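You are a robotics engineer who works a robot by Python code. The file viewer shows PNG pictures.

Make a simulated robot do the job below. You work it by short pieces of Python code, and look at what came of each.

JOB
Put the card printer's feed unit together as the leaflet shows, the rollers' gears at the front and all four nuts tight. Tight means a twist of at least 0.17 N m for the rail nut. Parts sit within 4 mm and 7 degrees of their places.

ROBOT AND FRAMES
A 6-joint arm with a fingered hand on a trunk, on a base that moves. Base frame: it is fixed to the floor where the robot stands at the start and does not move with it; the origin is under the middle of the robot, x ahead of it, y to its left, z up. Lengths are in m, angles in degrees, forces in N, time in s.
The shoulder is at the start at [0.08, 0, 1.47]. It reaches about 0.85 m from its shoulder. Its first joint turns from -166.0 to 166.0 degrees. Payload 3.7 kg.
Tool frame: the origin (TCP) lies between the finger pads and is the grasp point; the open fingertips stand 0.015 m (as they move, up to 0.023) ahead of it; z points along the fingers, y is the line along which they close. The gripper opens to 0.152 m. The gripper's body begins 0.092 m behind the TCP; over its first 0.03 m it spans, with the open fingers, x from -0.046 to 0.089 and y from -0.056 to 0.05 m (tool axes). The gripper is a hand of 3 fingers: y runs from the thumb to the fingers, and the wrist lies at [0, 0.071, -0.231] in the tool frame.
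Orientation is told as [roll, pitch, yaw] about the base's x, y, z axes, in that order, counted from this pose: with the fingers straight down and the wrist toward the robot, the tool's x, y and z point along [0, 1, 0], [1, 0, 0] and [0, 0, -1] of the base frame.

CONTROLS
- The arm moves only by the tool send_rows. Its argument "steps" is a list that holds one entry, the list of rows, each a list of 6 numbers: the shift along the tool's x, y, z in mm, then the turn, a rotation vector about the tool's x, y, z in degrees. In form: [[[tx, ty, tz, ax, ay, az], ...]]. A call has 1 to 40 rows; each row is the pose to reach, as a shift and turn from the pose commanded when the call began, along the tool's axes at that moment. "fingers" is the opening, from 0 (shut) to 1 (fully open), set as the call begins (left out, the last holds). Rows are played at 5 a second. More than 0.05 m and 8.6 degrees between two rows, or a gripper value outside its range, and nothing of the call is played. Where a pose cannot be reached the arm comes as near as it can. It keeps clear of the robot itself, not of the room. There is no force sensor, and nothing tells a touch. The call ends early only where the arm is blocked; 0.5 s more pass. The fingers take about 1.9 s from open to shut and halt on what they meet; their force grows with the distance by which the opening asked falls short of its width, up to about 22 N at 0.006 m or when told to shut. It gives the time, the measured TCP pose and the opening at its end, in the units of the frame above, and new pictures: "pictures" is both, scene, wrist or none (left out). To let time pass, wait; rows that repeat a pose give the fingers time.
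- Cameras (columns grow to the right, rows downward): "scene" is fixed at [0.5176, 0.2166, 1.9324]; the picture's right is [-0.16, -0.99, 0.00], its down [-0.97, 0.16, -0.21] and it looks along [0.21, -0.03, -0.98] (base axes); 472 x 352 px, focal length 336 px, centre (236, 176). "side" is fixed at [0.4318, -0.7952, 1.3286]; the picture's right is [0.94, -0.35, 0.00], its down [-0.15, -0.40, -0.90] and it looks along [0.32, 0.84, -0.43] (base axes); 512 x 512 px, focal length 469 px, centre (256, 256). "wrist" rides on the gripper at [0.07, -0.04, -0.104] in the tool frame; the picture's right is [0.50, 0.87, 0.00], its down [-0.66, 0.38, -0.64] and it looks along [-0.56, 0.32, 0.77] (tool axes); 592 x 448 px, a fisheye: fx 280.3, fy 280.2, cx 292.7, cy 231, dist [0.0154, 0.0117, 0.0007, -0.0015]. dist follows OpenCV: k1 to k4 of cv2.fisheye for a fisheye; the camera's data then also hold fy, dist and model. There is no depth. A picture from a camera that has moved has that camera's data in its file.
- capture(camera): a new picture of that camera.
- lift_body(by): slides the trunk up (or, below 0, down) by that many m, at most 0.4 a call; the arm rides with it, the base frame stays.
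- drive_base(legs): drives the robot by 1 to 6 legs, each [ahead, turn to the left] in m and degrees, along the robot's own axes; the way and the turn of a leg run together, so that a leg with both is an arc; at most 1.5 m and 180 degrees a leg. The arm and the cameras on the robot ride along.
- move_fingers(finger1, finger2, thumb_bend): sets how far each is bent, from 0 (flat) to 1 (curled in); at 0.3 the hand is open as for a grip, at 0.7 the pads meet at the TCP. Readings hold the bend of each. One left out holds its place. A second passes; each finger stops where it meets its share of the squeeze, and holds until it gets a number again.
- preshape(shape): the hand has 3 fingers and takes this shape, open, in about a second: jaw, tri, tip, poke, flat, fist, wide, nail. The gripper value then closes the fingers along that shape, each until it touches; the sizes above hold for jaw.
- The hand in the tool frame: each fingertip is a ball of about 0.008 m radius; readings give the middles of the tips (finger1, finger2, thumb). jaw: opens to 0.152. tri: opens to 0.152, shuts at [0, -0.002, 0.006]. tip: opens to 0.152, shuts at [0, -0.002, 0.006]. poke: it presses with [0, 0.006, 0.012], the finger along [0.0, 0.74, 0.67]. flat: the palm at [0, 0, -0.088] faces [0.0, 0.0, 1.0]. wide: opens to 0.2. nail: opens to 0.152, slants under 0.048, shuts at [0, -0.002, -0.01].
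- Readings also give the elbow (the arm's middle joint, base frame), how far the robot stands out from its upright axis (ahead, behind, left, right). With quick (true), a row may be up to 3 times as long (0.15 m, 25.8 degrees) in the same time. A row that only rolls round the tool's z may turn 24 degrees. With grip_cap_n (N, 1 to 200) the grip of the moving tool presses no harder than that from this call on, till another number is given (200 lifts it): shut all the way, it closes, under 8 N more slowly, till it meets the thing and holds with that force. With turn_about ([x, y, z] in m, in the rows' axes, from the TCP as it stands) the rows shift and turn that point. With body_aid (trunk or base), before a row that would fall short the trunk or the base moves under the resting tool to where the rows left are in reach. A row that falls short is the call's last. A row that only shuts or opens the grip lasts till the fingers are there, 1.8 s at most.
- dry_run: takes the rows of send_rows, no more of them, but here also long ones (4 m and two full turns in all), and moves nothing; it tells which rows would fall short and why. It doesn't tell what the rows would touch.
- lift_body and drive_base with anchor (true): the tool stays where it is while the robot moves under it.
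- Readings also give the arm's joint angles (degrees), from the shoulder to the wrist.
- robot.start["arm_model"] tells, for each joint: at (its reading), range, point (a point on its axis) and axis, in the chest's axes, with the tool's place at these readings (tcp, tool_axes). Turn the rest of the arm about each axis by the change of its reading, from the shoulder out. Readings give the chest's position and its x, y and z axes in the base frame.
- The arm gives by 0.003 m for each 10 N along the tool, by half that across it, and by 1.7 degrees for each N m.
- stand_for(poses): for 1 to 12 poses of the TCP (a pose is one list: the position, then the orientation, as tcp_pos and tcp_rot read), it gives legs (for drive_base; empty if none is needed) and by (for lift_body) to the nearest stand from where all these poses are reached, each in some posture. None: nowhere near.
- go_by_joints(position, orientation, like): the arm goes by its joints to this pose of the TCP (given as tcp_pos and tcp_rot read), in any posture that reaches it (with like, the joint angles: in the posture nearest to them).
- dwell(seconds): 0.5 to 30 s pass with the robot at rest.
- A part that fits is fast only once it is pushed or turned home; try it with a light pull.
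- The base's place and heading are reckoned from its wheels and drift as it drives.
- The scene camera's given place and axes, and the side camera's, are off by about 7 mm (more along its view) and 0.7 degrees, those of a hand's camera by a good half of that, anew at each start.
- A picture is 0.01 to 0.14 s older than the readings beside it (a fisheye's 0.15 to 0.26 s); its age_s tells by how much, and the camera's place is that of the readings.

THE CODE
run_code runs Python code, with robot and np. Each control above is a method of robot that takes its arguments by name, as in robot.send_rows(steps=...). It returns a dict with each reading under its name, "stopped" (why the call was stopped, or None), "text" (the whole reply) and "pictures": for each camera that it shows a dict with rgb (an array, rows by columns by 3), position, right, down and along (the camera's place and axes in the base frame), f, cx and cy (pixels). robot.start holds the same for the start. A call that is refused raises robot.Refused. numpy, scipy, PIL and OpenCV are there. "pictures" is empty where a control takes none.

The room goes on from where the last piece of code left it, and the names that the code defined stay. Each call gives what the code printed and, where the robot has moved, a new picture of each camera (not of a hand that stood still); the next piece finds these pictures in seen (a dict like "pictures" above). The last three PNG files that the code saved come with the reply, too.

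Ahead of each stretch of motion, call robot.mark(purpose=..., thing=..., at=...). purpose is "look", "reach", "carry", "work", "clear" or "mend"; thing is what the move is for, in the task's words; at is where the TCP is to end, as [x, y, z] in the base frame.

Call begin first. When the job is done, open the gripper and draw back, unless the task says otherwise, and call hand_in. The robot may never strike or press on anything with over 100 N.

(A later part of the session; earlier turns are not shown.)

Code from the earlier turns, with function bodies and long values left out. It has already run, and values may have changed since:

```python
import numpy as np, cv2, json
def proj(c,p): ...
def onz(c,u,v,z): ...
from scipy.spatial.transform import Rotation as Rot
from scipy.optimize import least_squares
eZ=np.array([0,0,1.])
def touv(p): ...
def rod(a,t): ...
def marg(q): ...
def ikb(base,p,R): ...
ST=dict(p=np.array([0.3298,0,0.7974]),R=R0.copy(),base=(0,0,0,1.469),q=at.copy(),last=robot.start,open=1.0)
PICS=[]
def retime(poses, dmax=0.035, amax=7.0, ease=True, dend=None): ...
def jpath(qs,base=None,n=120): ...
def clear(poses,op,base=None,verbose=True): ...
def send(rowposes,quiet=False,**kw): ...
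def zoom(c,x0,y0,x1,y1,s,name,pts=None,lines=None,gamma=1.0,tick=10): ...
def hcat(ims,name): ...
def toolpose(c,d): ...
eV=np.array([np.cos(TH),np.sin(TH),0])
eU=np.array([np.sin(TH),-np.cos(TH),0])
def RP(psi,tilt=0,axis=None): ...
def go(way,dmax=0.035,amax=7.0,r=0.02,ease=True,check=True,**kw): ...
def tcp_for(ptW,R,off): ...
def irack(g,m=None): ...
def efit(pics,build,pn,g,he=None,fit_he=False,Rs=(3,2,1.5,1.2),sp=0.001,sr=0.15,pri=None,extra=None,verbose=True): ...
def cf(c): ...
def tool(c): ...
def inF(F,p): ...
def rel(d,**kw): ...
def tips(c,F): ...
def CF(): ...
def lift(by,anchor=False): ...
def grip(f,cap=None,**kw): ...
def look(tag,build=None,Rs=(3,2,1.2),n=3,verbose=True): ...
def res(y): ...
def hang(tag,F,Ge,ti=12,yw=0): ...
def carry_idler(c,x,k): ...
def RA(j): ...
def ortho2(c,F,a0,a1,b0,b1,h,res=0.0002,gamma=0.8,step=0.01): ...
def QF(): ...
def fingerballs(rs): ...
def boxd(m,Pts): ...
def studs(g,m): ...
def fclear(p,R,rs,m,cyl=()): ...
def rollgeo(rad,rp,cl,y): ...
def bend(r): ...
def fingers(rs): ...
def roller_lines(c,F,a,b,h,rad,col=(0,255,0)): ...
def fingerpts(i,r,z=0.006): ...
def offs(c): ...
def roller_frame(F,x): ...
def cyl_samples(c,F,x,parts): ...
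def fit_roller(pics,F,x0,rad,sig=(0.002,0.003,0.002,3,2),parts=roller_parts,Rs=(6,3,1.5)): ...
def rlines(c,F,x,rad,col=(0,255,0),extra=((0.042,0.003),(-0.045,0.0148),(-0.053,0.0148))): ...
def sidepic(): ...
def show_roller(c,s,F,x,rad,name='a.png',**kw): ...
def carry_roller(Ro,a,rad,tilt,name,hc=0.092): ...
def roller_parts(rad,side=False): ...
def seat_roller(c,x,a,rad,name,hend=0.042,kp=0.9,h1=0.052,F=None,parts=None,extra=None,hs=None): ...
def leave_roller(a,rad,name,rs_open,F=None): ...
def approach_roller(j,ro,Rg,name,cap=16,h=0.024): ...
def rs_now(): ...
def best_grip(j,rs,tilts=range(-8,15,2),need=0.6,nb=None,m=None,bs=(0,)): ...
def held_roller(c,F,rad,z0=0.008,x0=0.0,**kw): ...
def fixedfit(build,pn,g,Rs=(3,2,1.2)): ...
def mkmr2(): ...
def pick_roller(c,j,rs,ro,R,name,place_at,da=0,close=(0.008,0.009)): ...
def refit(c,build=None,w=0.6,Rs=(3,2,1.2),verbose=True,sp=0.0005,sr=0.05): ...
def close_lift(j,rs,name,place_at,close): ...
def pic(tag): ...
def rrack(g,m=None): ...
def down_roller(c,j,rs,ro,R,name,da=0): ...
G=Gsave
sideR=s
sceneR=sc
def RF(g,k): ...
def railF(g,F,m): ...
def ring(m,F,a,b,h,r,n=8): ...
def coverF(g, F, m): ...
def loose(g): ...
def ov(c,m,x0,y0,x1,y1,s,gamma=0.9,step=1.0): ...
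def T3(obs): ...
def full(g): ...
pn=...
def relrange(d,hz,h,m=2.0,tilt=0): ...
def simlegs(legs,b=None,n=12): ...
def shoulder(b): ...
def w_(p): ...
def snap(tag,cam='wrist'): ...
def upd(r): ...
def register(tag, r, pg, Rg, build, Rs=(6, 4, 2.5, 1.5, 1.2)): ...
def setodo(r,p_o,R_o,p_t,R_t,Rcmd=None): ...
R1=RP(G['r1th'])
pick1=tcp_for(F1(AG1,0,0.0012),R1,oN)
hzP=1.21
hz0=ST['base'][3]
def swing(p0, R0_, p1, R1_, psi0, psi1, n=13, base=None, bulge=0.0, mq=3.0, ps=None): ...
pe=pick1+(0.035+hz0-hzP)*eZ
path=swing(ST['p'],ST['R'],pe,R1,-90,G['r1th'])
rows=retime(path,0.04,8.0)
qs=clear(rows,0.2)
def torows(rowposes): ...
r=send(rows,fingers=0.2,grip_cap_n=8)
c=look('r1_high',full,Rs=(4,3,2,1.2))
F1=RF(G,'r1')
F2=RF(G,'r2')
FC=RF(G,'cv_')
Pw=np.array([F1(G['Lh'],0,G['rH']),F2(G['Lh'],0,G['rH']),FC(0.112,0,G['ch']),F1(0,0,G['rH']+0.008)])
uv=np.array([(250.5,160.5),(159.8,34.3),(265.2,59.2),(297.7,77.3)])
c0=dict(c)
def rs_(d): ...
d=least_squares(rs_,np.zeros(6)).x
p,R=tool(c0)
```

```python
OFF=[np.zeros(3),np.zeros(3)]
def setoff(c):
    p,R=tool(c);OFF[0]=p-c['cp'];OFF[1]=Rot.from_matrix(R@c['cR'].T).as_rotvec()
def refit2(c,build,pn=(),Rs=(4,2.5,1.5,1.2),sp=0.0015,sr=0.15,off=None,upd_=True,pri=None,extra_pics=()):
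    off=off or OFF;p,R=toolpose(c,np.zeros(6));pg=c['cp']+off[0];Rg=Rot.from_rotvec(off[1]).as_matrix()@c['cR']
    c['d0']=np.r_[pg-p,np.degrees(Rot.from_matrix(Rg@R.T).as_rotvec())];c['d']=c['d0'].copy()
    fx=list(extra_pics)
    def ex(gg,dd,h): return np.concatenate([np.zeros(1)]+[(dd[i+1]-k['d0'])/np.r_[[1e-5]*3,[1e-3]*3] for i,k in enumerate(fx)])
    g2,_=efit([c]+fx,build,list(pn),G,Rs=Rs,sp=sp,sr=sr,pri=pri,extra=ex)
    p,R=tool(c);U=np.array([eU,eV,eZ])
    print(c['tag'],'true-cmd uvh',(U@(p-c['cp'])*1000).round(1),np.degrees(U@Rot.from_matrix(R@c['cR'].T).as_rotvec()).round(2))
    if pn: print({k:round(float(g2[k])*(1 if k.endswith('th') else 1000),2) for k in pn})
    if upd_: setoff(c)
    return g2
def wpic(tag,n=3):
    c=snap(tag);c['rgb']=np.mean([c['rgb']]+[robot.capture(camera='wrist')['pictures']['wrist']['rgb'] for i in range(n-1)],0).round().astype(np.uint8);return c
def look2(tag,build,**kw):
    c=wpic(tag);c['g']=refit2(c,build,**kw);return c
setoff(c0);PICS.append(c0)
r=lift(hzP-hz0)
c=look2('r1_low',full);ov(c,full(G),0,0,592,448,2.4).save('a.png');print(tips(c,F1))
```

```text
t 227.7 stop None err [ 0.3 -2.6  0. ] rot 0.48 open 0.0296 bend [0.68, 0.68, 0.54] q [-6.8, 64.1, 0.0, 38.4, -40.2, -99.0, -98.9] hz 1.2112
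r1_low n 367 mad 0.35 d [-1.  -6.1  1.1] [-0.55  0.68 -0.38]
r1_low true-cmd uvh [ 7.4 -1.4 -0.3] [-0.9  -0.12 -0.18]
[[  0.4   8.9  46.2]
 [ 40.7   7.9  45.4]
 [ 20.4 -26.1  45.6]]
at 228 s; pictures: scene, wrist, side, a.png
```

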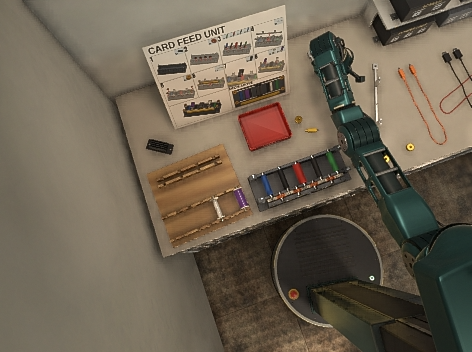

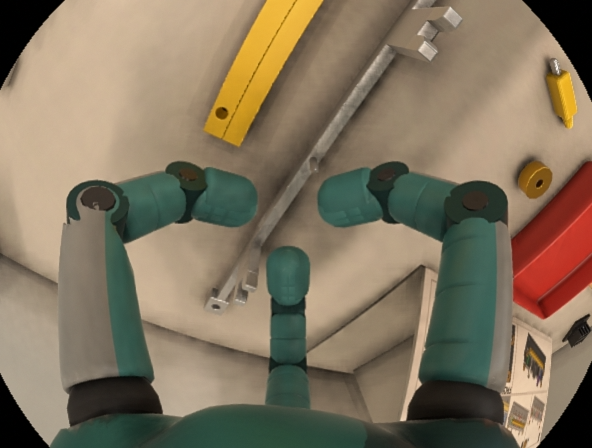

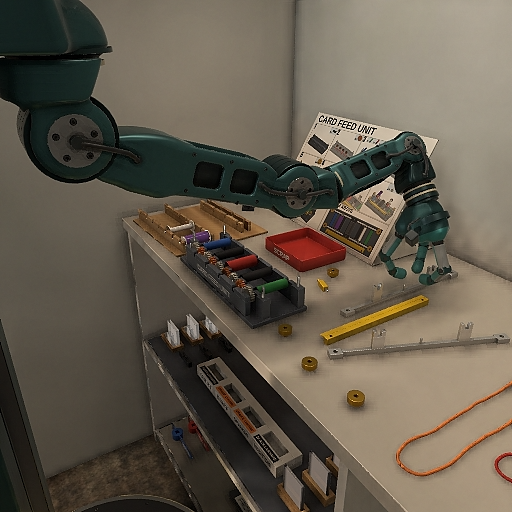

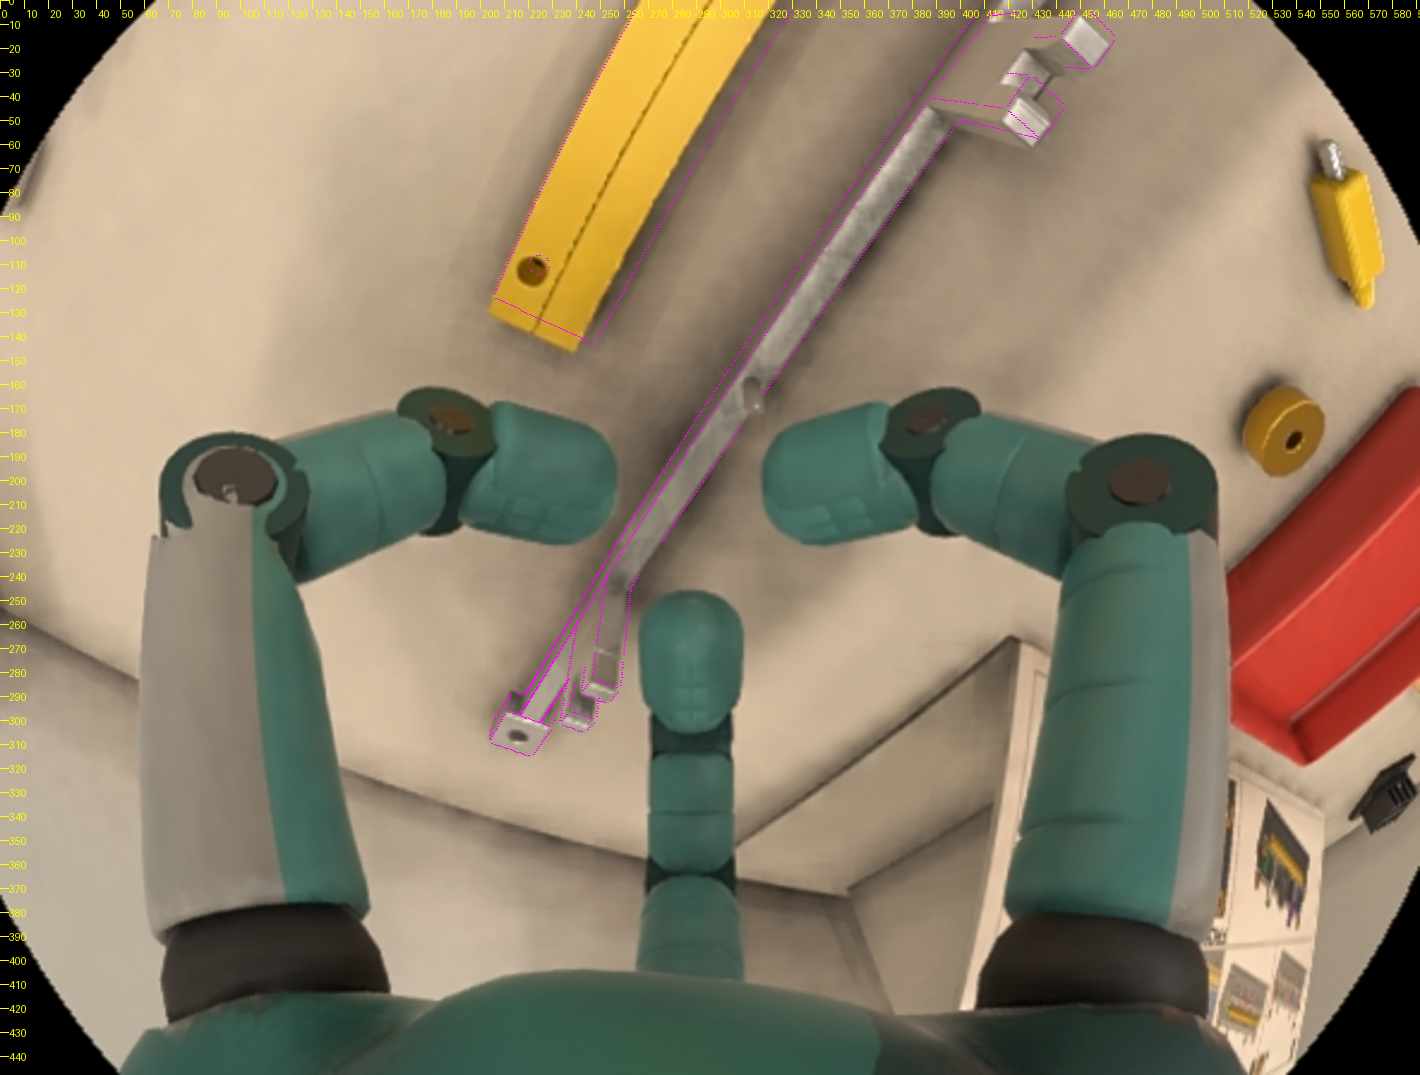

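```python
G.update(cl=0.124,cb1=0.0145,cb0=-0.0055,cv_v=0.1388,rbw=0.0033,chs=0.112)
pl2=[dict(c),dict(c0)]+[dict(pic(t)) for t in ('green_done','green_over','green_b','standB')]+[dict(sideR),dict(sceneR)]
for k in pl2[:-2]: k['d0']=k['d'].copy()
pn2=pn+['chs']
g2,_=efit(pl2,full,pn2,G,Rs=(3,2,1.5,1.2),sp=0.002,sr=0.2,pri={k:0.002 for k in pn2 if not k.endswith('th')})
print({k:round(float(g2[k])*(1 if k.endswith('th') else 1000),1) for k in pn2})
ov(pl2[0],full(g2),180,0,480,330,4.2).save('a.png')
k=pl2[0];p,R=tool(k);U=np.array([eU,eV,eZ]);print((U@(p-k['cp'])*1000).round(1),np.degrees(U@Rot.from_matrix(R@k['cR'].T).as_rotvec()).round(2));print(tips(k,RF(g2,'r1')))
```

```text
r1_low n 420 mad 0.19 d [-0.8 -6.   0.3] [-0.56  0.48 -0.45]
r1_high n 478 mad 0.23 d [-2.8 -4.4  1.3] [-0.16  0.47 -0.56]
green_done n 1113 mad 0.20 d [0.1 1.9 0.4] [-0.08 -0.27  0.13]
green_over n 1039 mad 0.22 d [-1.   3.7  1.7] [-0.03  0.06  0.14]
green_b n 1028 mad 0.17 d [0.4 1.7 0.2] [-0.11 -0.2   0.24]
standB n 1263 mad 0.31 d [-6.4 -0.2  0.8] [ 0.06 -0.15  0.59]
side n 798 mad 0.18 d [ -8.2 -13.1   2.1] [-0.47  0.2  -0.78]
scene n 458 mad 0.22 d [-4.8  9.8  8. ] [ 0.72 -0.19 -0.65]
{'bz': -5.3, 'r1u': 207.4, 'r1v': 253.0, 'r1th': 89.6, 'r2u': 347.0, 'r2v': 142.0, 'r2th': 66.7, 'Lh': 145.2, 'rH': 9.4, 'rpa': 10.7, 'rpb': 8.0, 'rbw': 3.3, 'rbo': -0.1, 'ua': 75.2, 'uw': 9.9, 'ut': 3.3, 'unw': 3.8, 'uh': 42.5, 'und': 9.0, 'cv_u': 256.8, 'cv_v': 139.9, 'cv_th': 89.9, 'cl': 124.6, 'cb0': -4.5, 'cb1': 14.5, 'cb2': 4.8, 'ch': 12.4, 'ct': 2.0, 'chs': 111.9}
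[ 7.4 -1.2 -1.1] [-0.7  -0.16 -0.26]
[[  0.2   9.1  46.1]
 [ 40.5   8.1  45.5]
 [ 20.1 -25.9  45.6]]
at 228 s; pictures: a.png
```

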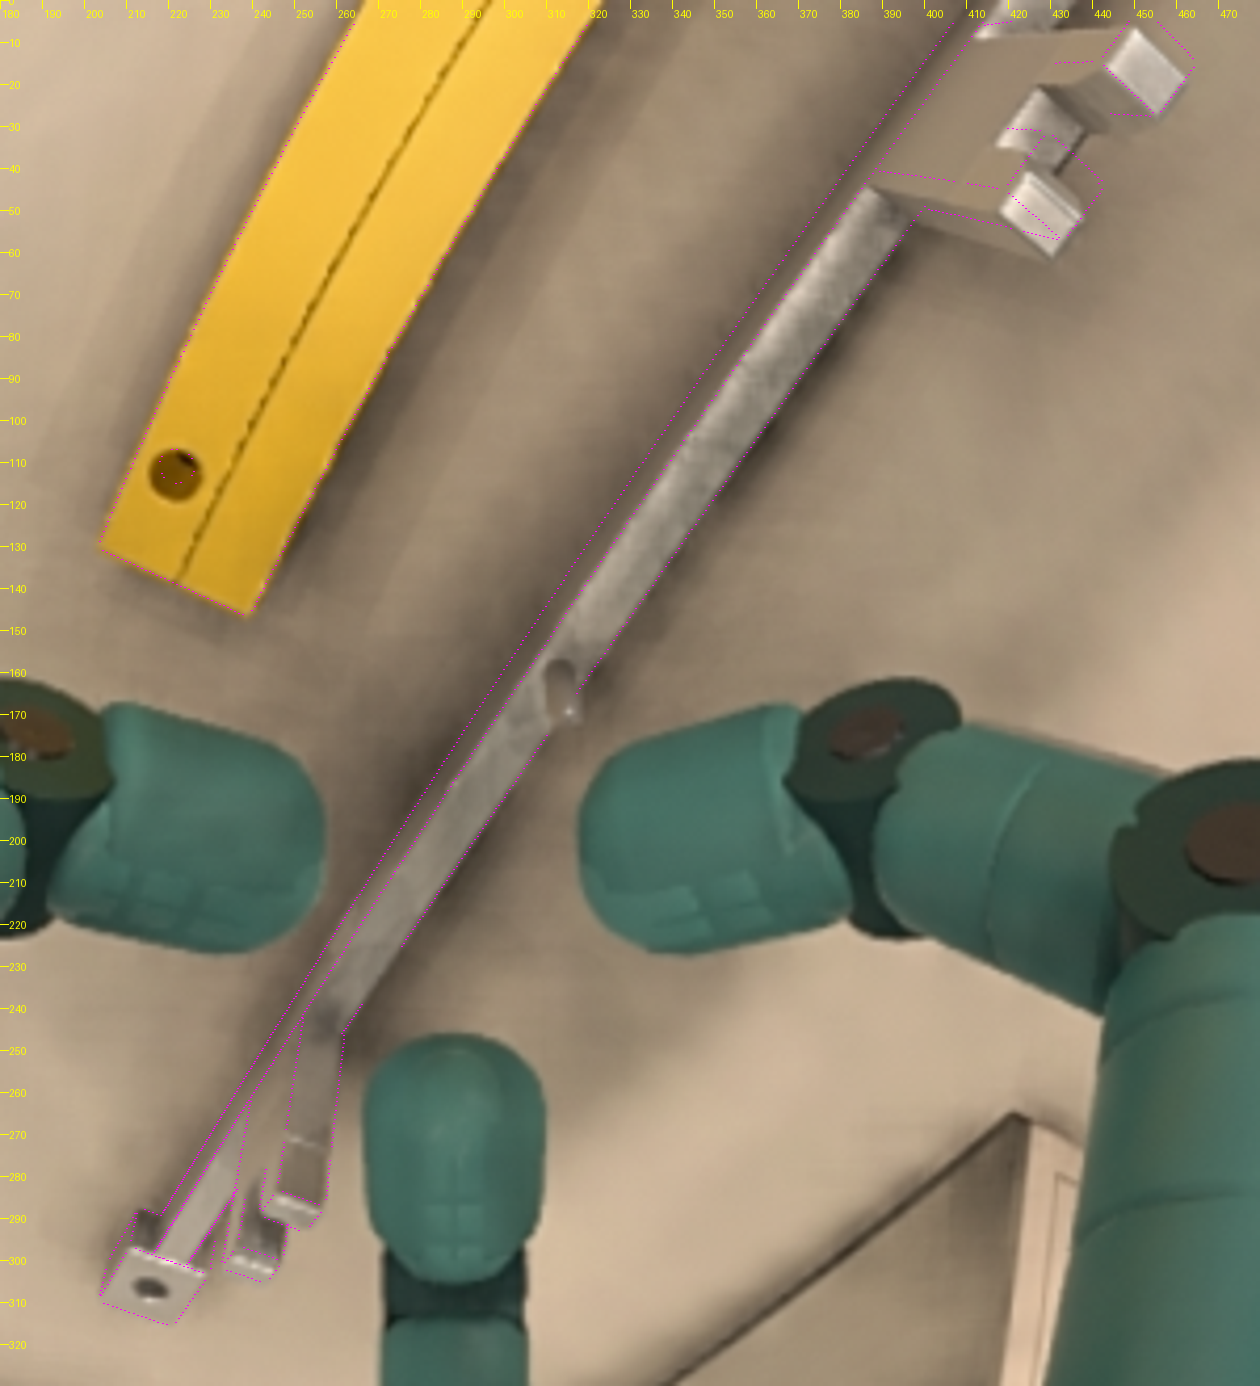

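```python
F1=RF(g2,'r1');k=pl2[0]
def onF(c,F,uv,h): return inF(F,onz(cf(c),*uv,F.o[2]+h))*1000
for nm,uv,h in (('near up base L',(386.5,43.7),0.0094),('near up base R',(397,53),0.0094),('pin base',(312.7,161),0.0094),('far hole',(215.3,306.5),0.0094),('near up top',(418,50.5),0.0425),('near up top2',(430,61),0.0425),('near up out',(450,7),0.0425),('near up out2',(461.5,18),0.0425),('far top',(246.5,283.5),0.0425),('far top2',(256.5,288),0.0425),('cov hole',(221.7,113),0.0124)):
    print(nm,onF(k,F1,uv,h).round(1))
ortho2(cf(k),F1,-0.1,0.16,-0.06,0.02,0.0094,res=0.00017).save('a.png')
ortho2(cf(pl2[1]),F1,-0.1,0.16,-0.06,0.02,0.0094,res=0.00017).save('b.png')
```

```text
near up base L [-63.7  -3.2   9.4]
near up base R [-63.2   3.1   9.4]
pin base [2.3 0.1 9.4]
far hole [145.   -0.7   9.4]
near up top [-63.6  -2.5  42.5]
near up top2 [-63.5   3.1  42.5]
near up out [-83.2  -2.6  42.5]
near up out2 [-83.3   2.9  42.5]
far top [65.3 -3.  42.5]
far top2 [66.   3.1 42.5]
cov hole [  0.1 -49.4  12.4]
at 228 s; pictures: a.png, b.png
```

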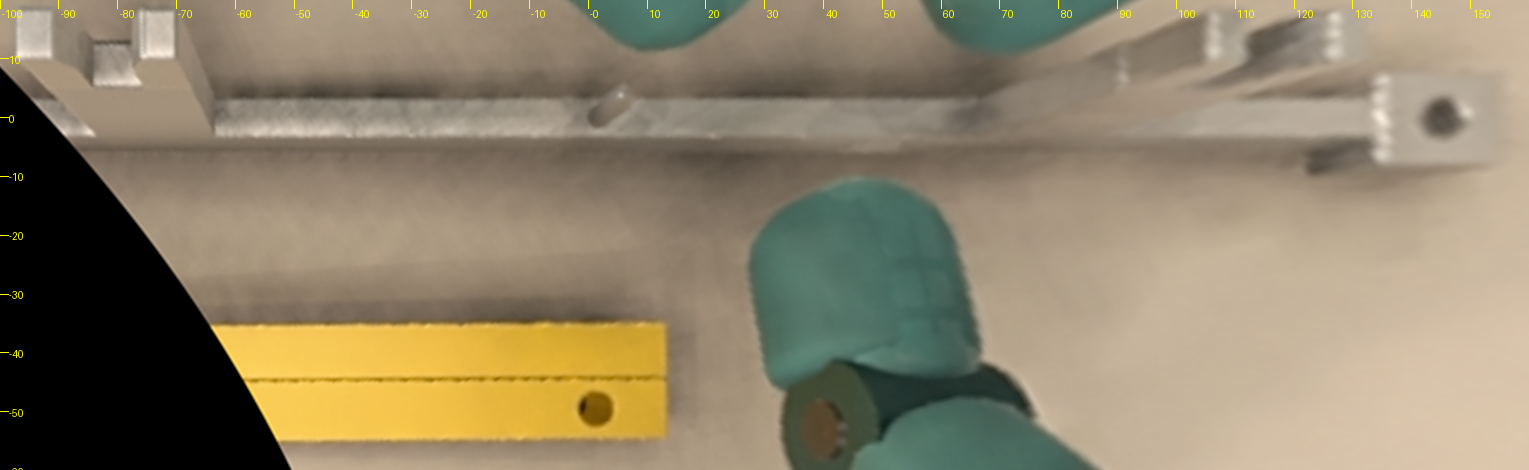

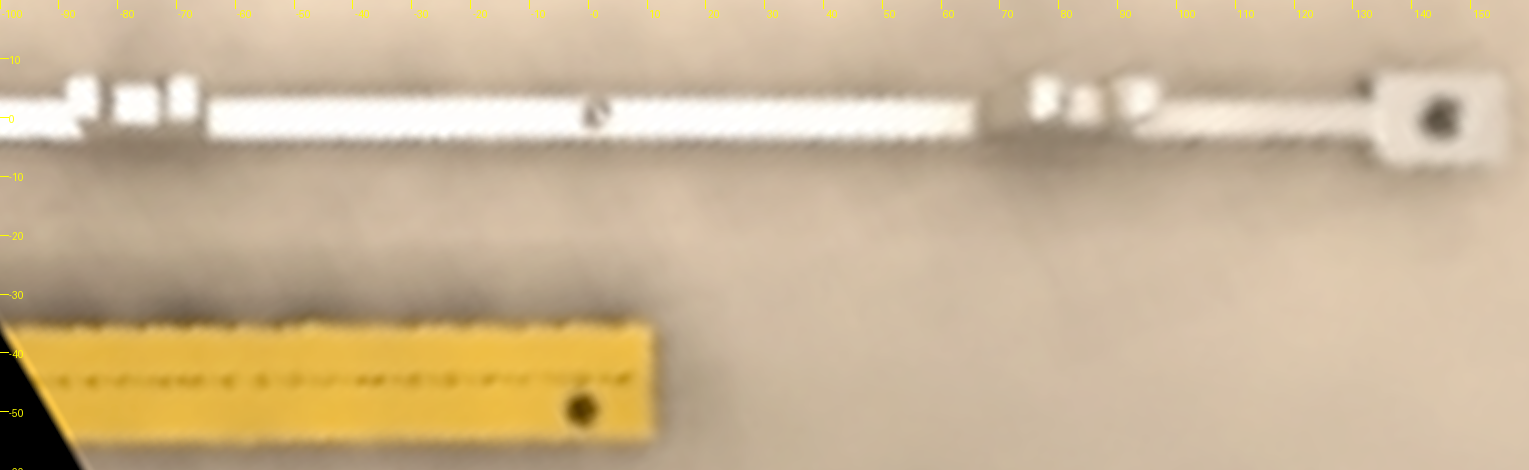

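```python
G.update({k:g2[k] for k in pn2});G.update(Lh=0.145,rH=0.009,bz=-0.005,rbw=0.003,rbo=0,ua=0.075,uw=0.01,ut=0.003,unw=0.004,uh=0.042,cb0=-0.005,cb1=0.015,cl=0.124,chs=0.112,cb2=0.005,ch=0.012,rpa=0.011,cv_v=0.1393,cv_u=0.2568,rhr=0.0033)
F1=RF(G,'r1');U=np.array([eU,eV,eZ])
off=[np.array([7.4,-3.3,-1.1])@U/1000,np.radians(np.array([-0.2,0.0,-0.3])@U)]
refit2(c,full,Rs=(2.5,1.5,1.2),off=off);print(tips(c,F1))
ov(c,full(G),180,0,480,330,3).save('a.png')
def cmd_for(pt,R): # commanded pose that gives this true pose
    return pt-OFF[0],Rot.from_rotvec(-OFF[1]).as_matrix()@R
AG1=0.0235;oN=np.array([0,-0.0031,0.0])
pT=tcp_for(F1(AG1,0,0.0),R1,oN)-0.0012*eZ   # TCP when the nails stand on the bench
pc,Rc=cmd_for(pT,R1);print(ikb(ST['base'],pc,Rc))
```

```text
r1_low n 450 mad 0.40 d [-2.9 -6.4  0.1] [ 0.01 -0.1  -0.64]
r1_low true-cmd uvh [ 7.4 -3.3 -1.3] [-0.04  0.3  -0.45]
[[ -2.    9.1  45.4]
 [ 38.3   8.   45.3]
 [ 17.8 -26.   44.9]]
[ -7.8692  65.8069   0.      26.5533 -40.3156 -91.6395 -91.6658]
at 228 s; pictures: a.png
```

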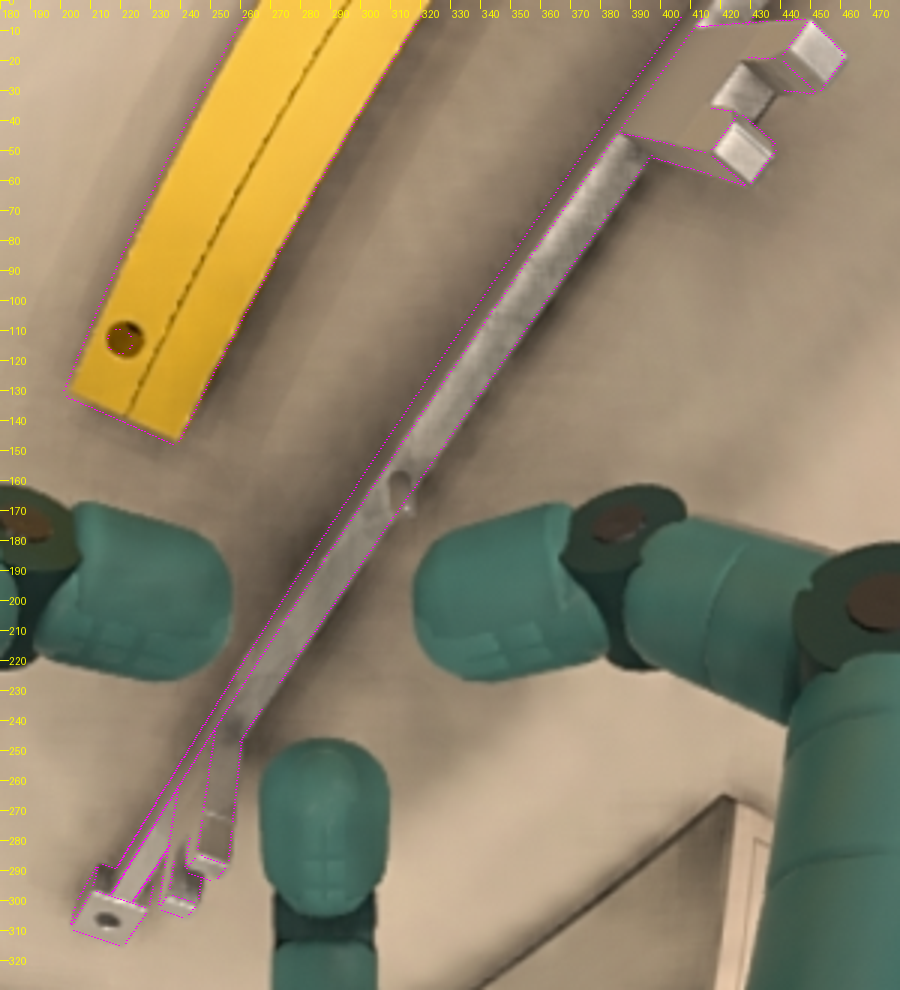

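```python
dz=ST['p'][2]-pc[2];print(dz)
r=go([(pc+(dz-0.006)*eZ,Rc)],dmax=0.006)
r=lift(-(dz-0.006-0.004))
c=look2('r1_down',full,Rs=(3,2,1.2));print(tips(c,F1));ov(c,full(G),150,0,480,330,3.5).save('a.png')
```

```text
0.0365572024747538
t 229.0 stop None err [ 0.8 -0.  -0.5] rot 0.58 open 0.0296 bend [0.68, 0.68, 0.54] q [-7.6, 66.5, 0.0, 31.5, -40.3, -95.9, -95.8] hz 1.2112
t 229.9 stop None err [ 1.7 -1.8 -1.6] rot 0.56 open 0.0296 bend [0.68, 0.68, 0.54] q [-7.6, 66.7, 0.0, 31.1, -40.2, -95.9, -95.5] hz 1.1851
r1_down n 376 mad 0.51 d [-4.2 -6.1  1.5] [-0.13  0.08 -0.43]
r1_down true-cmd uvh [ 7.  -3.4 -1.9] [-0.39  0.25 -0.39]
[[  3.4  16.1  12.4]
 [ 43.7  15.4  12. ]
 [ 23.6 -18.7  12. ]]
at 230 s; pictures: scene, wrist, side, a.png
```

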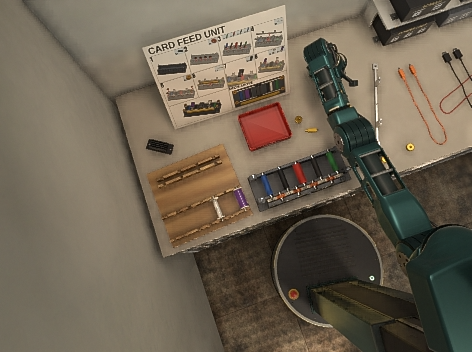

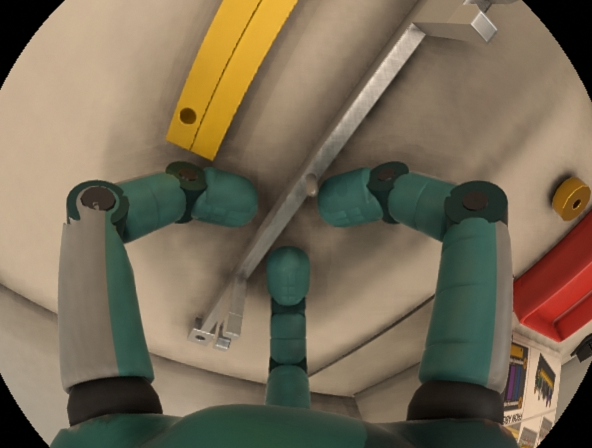

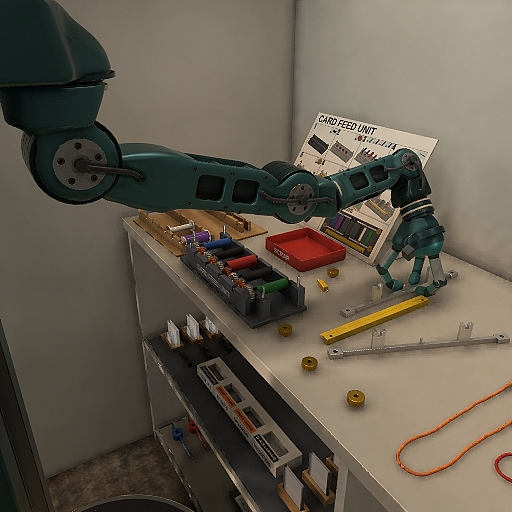

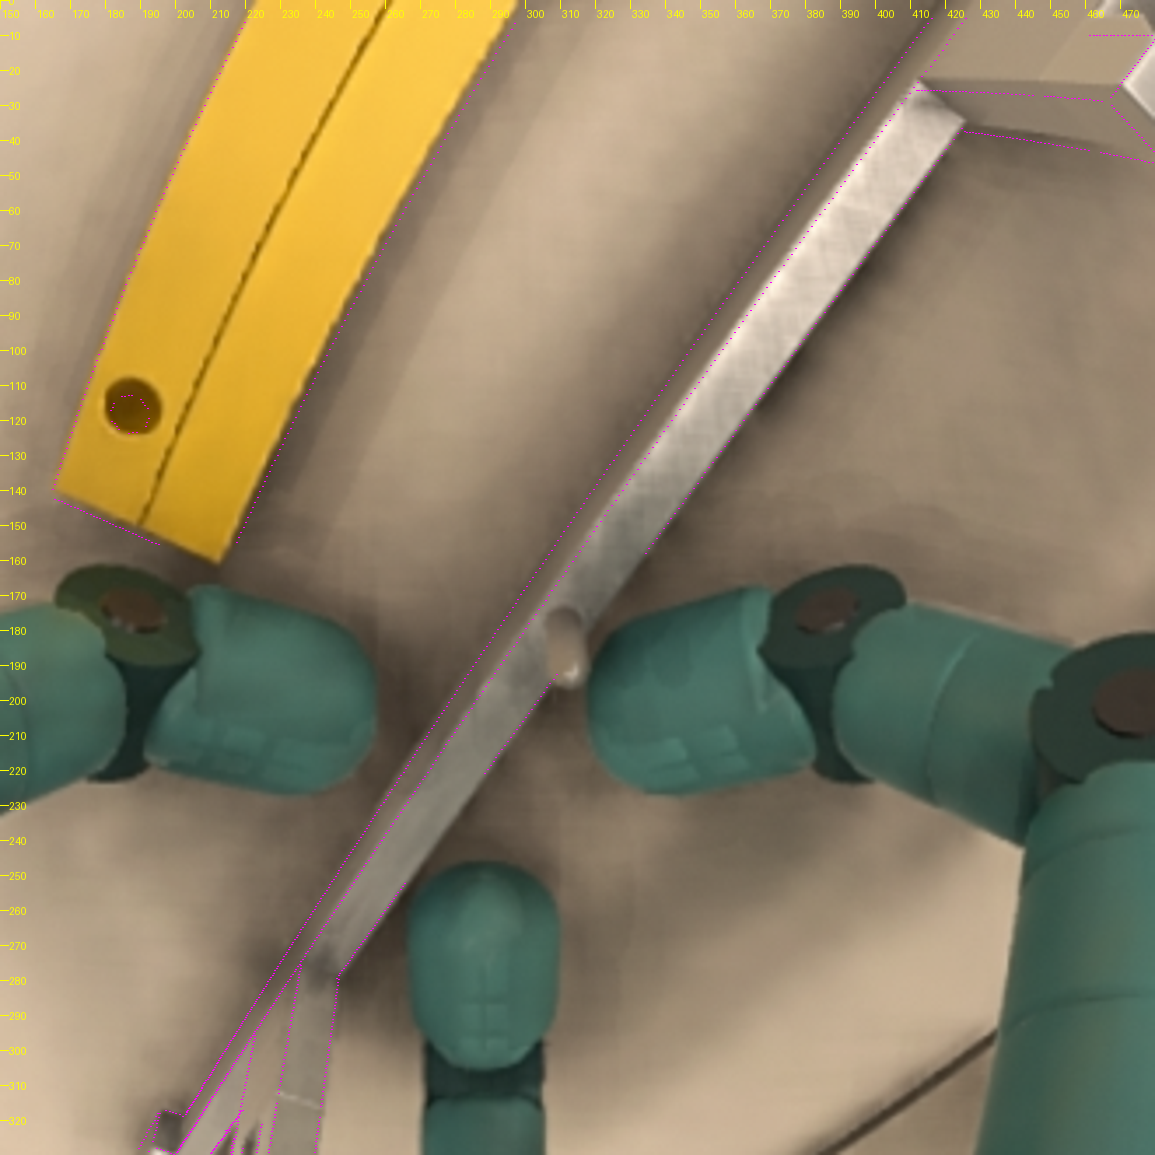

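```python
refit2(c,full,Rs=(7,5,3,2,1.2),off=[OFF[0]+0.0012*eV,OFF[1]]);t=tips(c,F1);print(t)
dzz=t[:,2].mean()/1000-0.0088+0.0008;print(dzz)
r=rel(-dzz*eZ,dmax=0.003)
c=look2('r1_touch',full,Rs=(3,2,1.2));print(tips(c,F1));ov(c,full(G),150,0,480,330,3.5).save('a.png')
```

```text
r1_down n 436 mad 0.58 d [-3.  -5.6  0.9] [-0.25  0.19 -0.4 ]
r1_down true-cmd uvh [ 6.8 -2.1 -2.5] [-0.52  0.15 -0.36]
[[  4.7  16.4  11.8]
 [ 45.   15.7  11.3]
 [ 24.9 -18.5  11.4]]
0.003499999999999999
t 231.0 stop None err [ 0.7 -1.4 -0.6] rot 0.56 open 0.0299 bend [0.68, 0.68, 0.54] q [-7.6, 66.7, 0.0, 30.4, -40.1, -95.3, -95.1] hz 1.1852
r1_touch n 391 mad 0.39 d [-2.8 -6.1 -0.1] [ 0.12 -0.01 -0.59]
r1_touch true-cmd uvh [ 7.  -2.5 -2.1] [-0.22  0.41 -0.56]
[[  4.4  16.2   8.6]
 [ 44.6  15.3   8.4]
 [ 24.4 -18.8   8.2]]
at 231 s; pictures: scene, wrist, side, a.png
```

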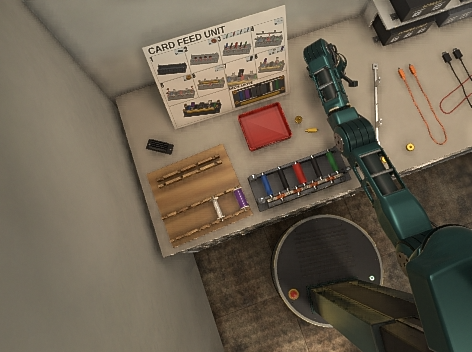

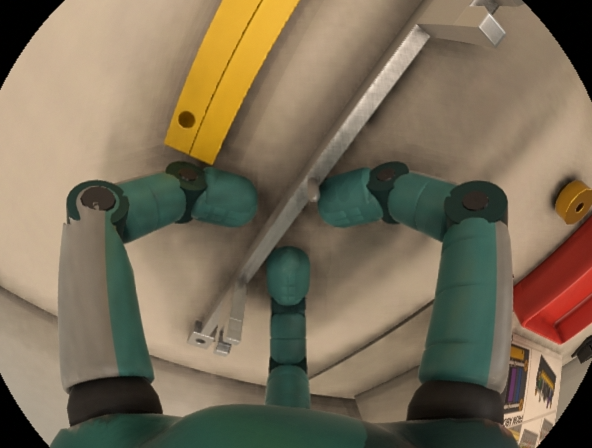

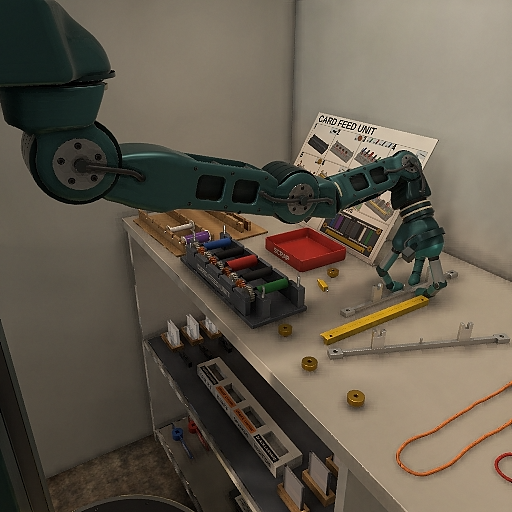

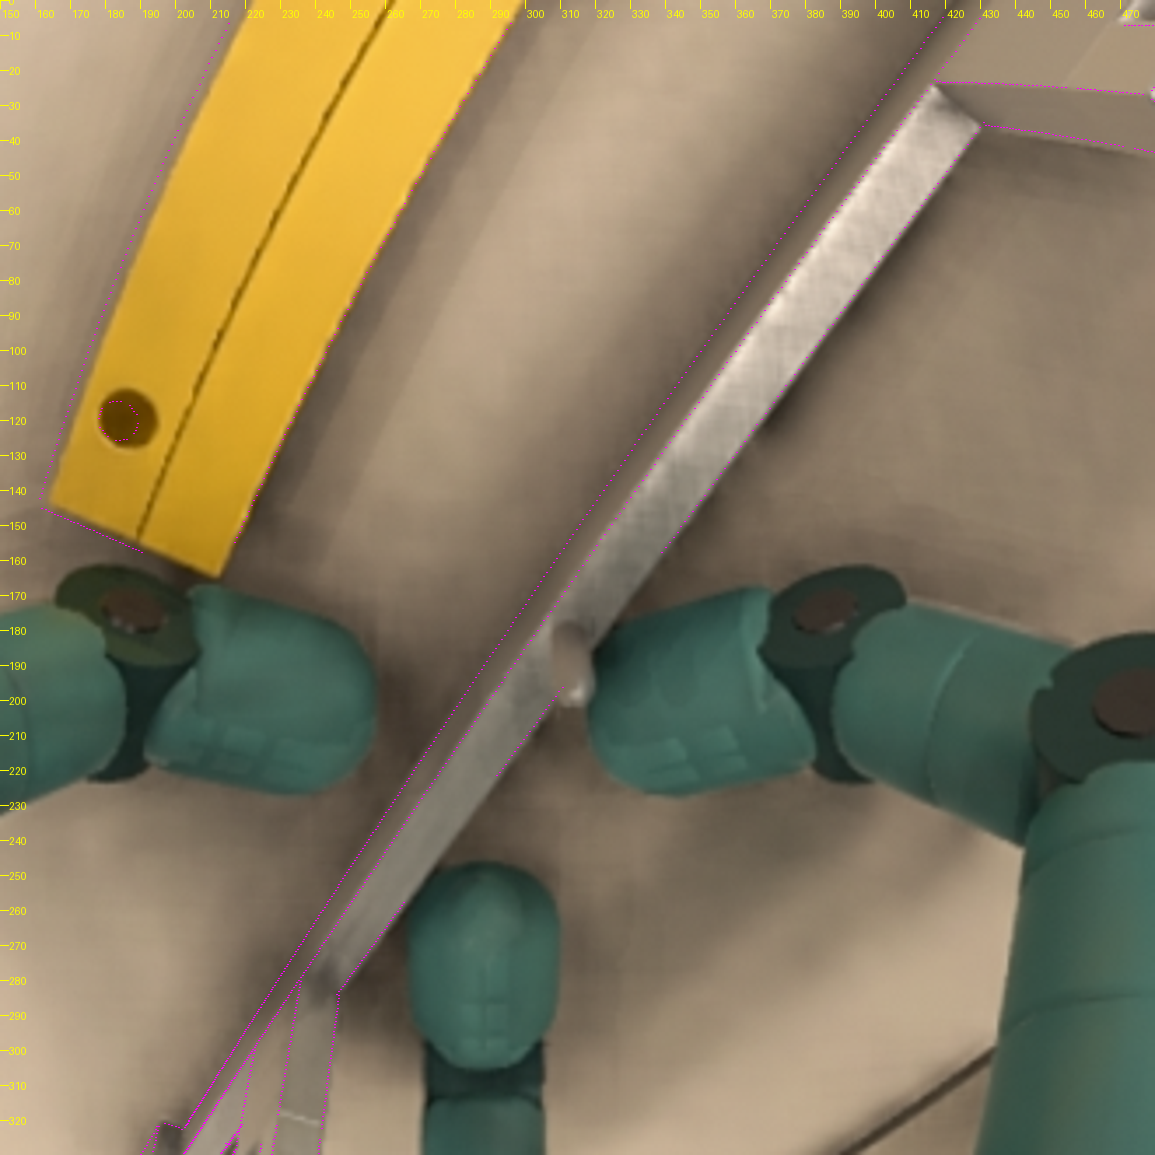

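```python
r=grip(0,14)
c=wpic('r1_shut');cS=c
g2=refit2(c,full,pn=['r1u','r1v','r1th'],Rs=(5,3,2,1.2),sp=0.0005,sr=0.1,upd_=False);print(tips(c,RF(g2,'r1')));ov(c,full(g2),150,0,480,360,3.5).save('a.png')
```

```text
t 231.7 stop None err [ 0.5 -1.2 -0.7] rot 0.56 open 0.0179 bend [0.72, 0.71, 0.58] q [-7.6, 66.7, 0.0, 30.5, -40.1, -95.3, -95.1] hz 1.1852
[[0.014, 0.0074, -0.0105], [-0.0156, 0.0089, -0.0099], [0.0, -0.0169, -0.0102]]
r1_shut n 389 mad 0.42 d [-2.2 -6.6  0.1] [ 0.07  0.04 -0.56]
r1_shut true-cmd uvh [ 7.4 -2.  -1.9] [-0.31  0.38 -0.52]
{'r1u': 208.13, 'r1v': 253.48, 'r1th': 89.5}
[[ 10.4  11.3   9.3]
 [ 40.   12.8   8.5]
 [ 24.4 -13.    8.9]]
at 232 s; pictures: scene, wrist, side, a.png
```

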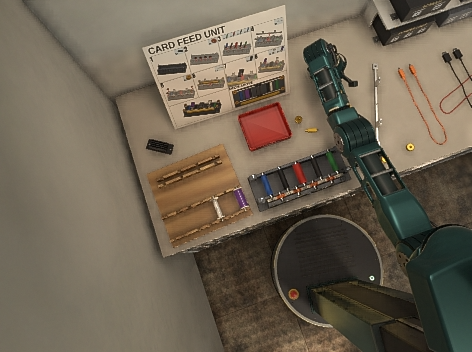

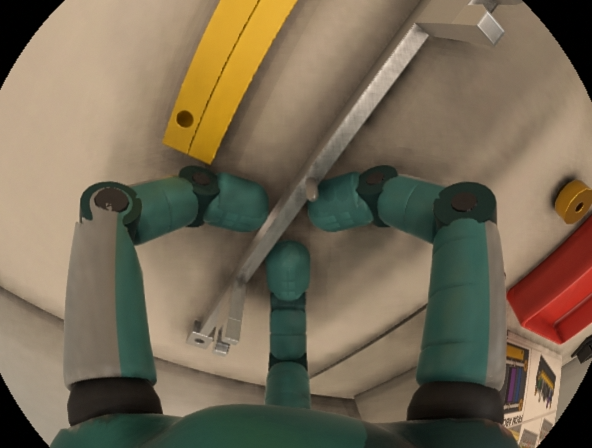

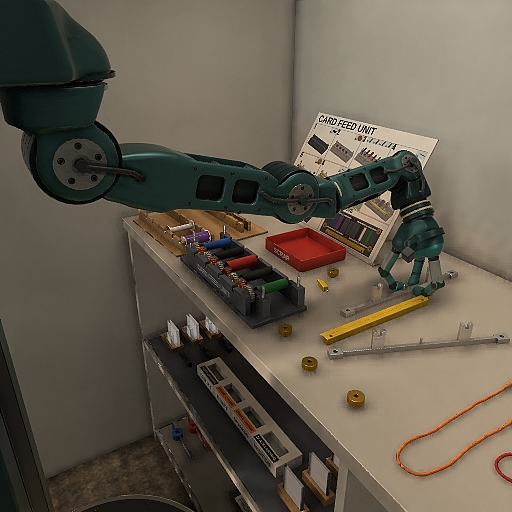

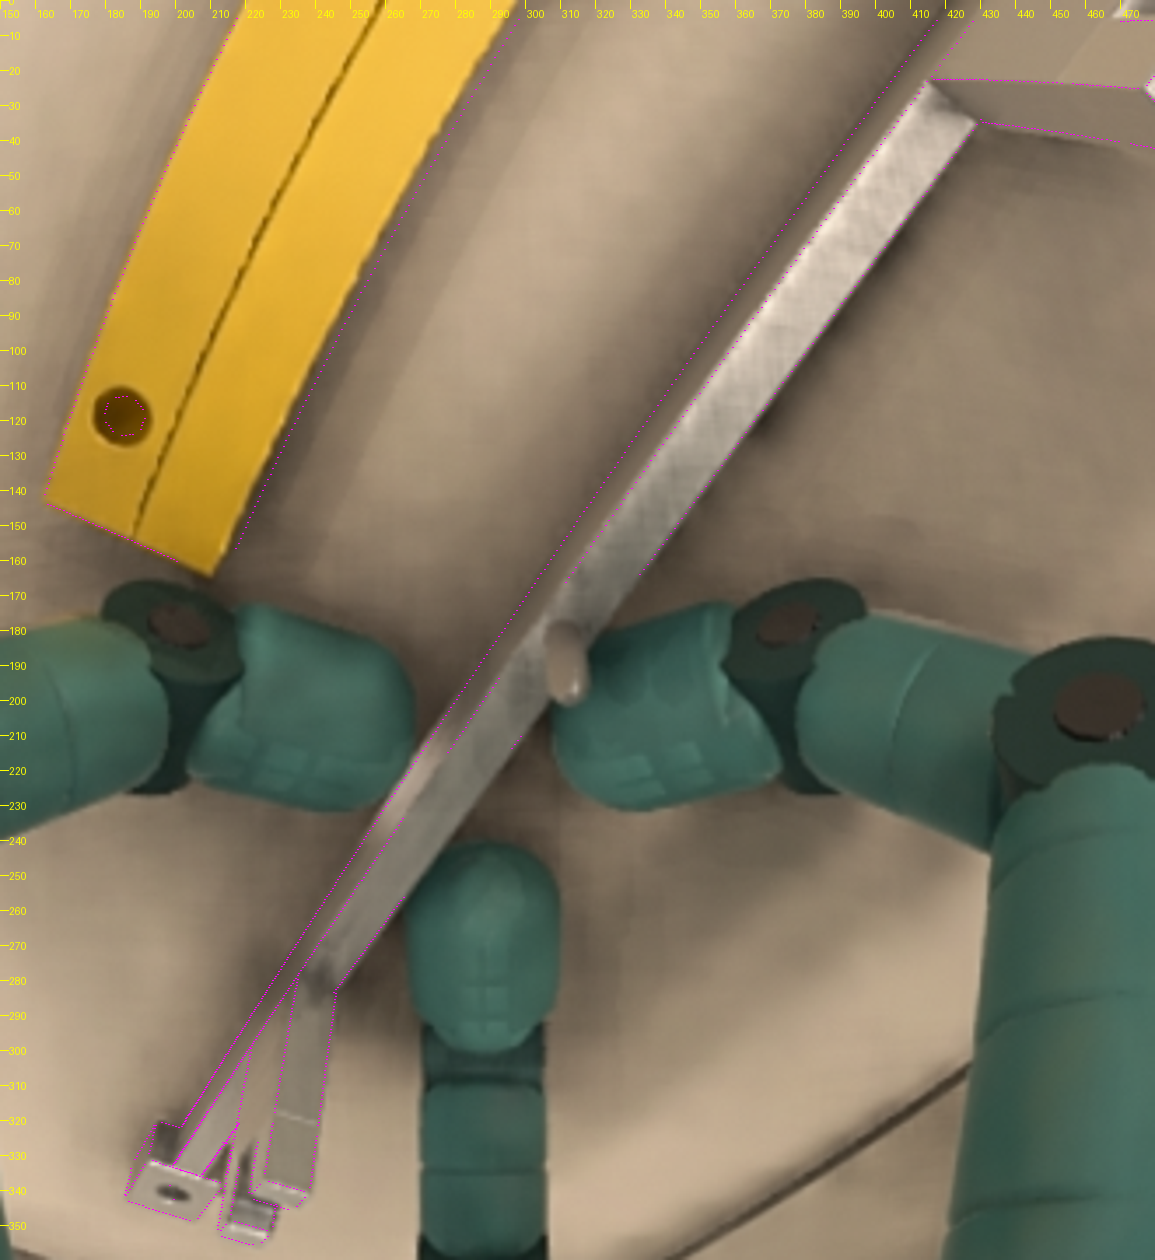

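```python
rr=robot.capture(camera='wrist');print({k:v for k,v in rr.items() if k in('opening','fingertips','bend','time_s')})
robot.mark(purpose='carry',thing='back rail',at=CF()(-AG1,G['bw'],0.052).tolist())
p0=ST['p'].copy();r=send([(p0+h*eZ,ST['R']) for h in (0.002,0.005,0.010,0.016,0.02)]);print(r['fingertips'])
c=wpic('r1_lift');s=sidepic()
hcat([zoom(c,150,0,480,360,2.6,None),zoom(s,330,235,480,335,6,None)],'a.png')
```

```text
{}
t 233.2 stop None err [ 1.9 -2.7 -2.8] rot 0.43 open 0.005 bend [0.76, 0.76, 0.6] q [-7.5, 66.7, 0.0, 34.6, -40.4, -98.4, -97.8] hz 1.1851
[[0.0071, 0.0048, -0.0126], [-0.005, 0.0039, -0.0139], [0.0002, -0.0129, -0.0093]]
at 233 s; pictures: scene, wrist, side, a.png
```

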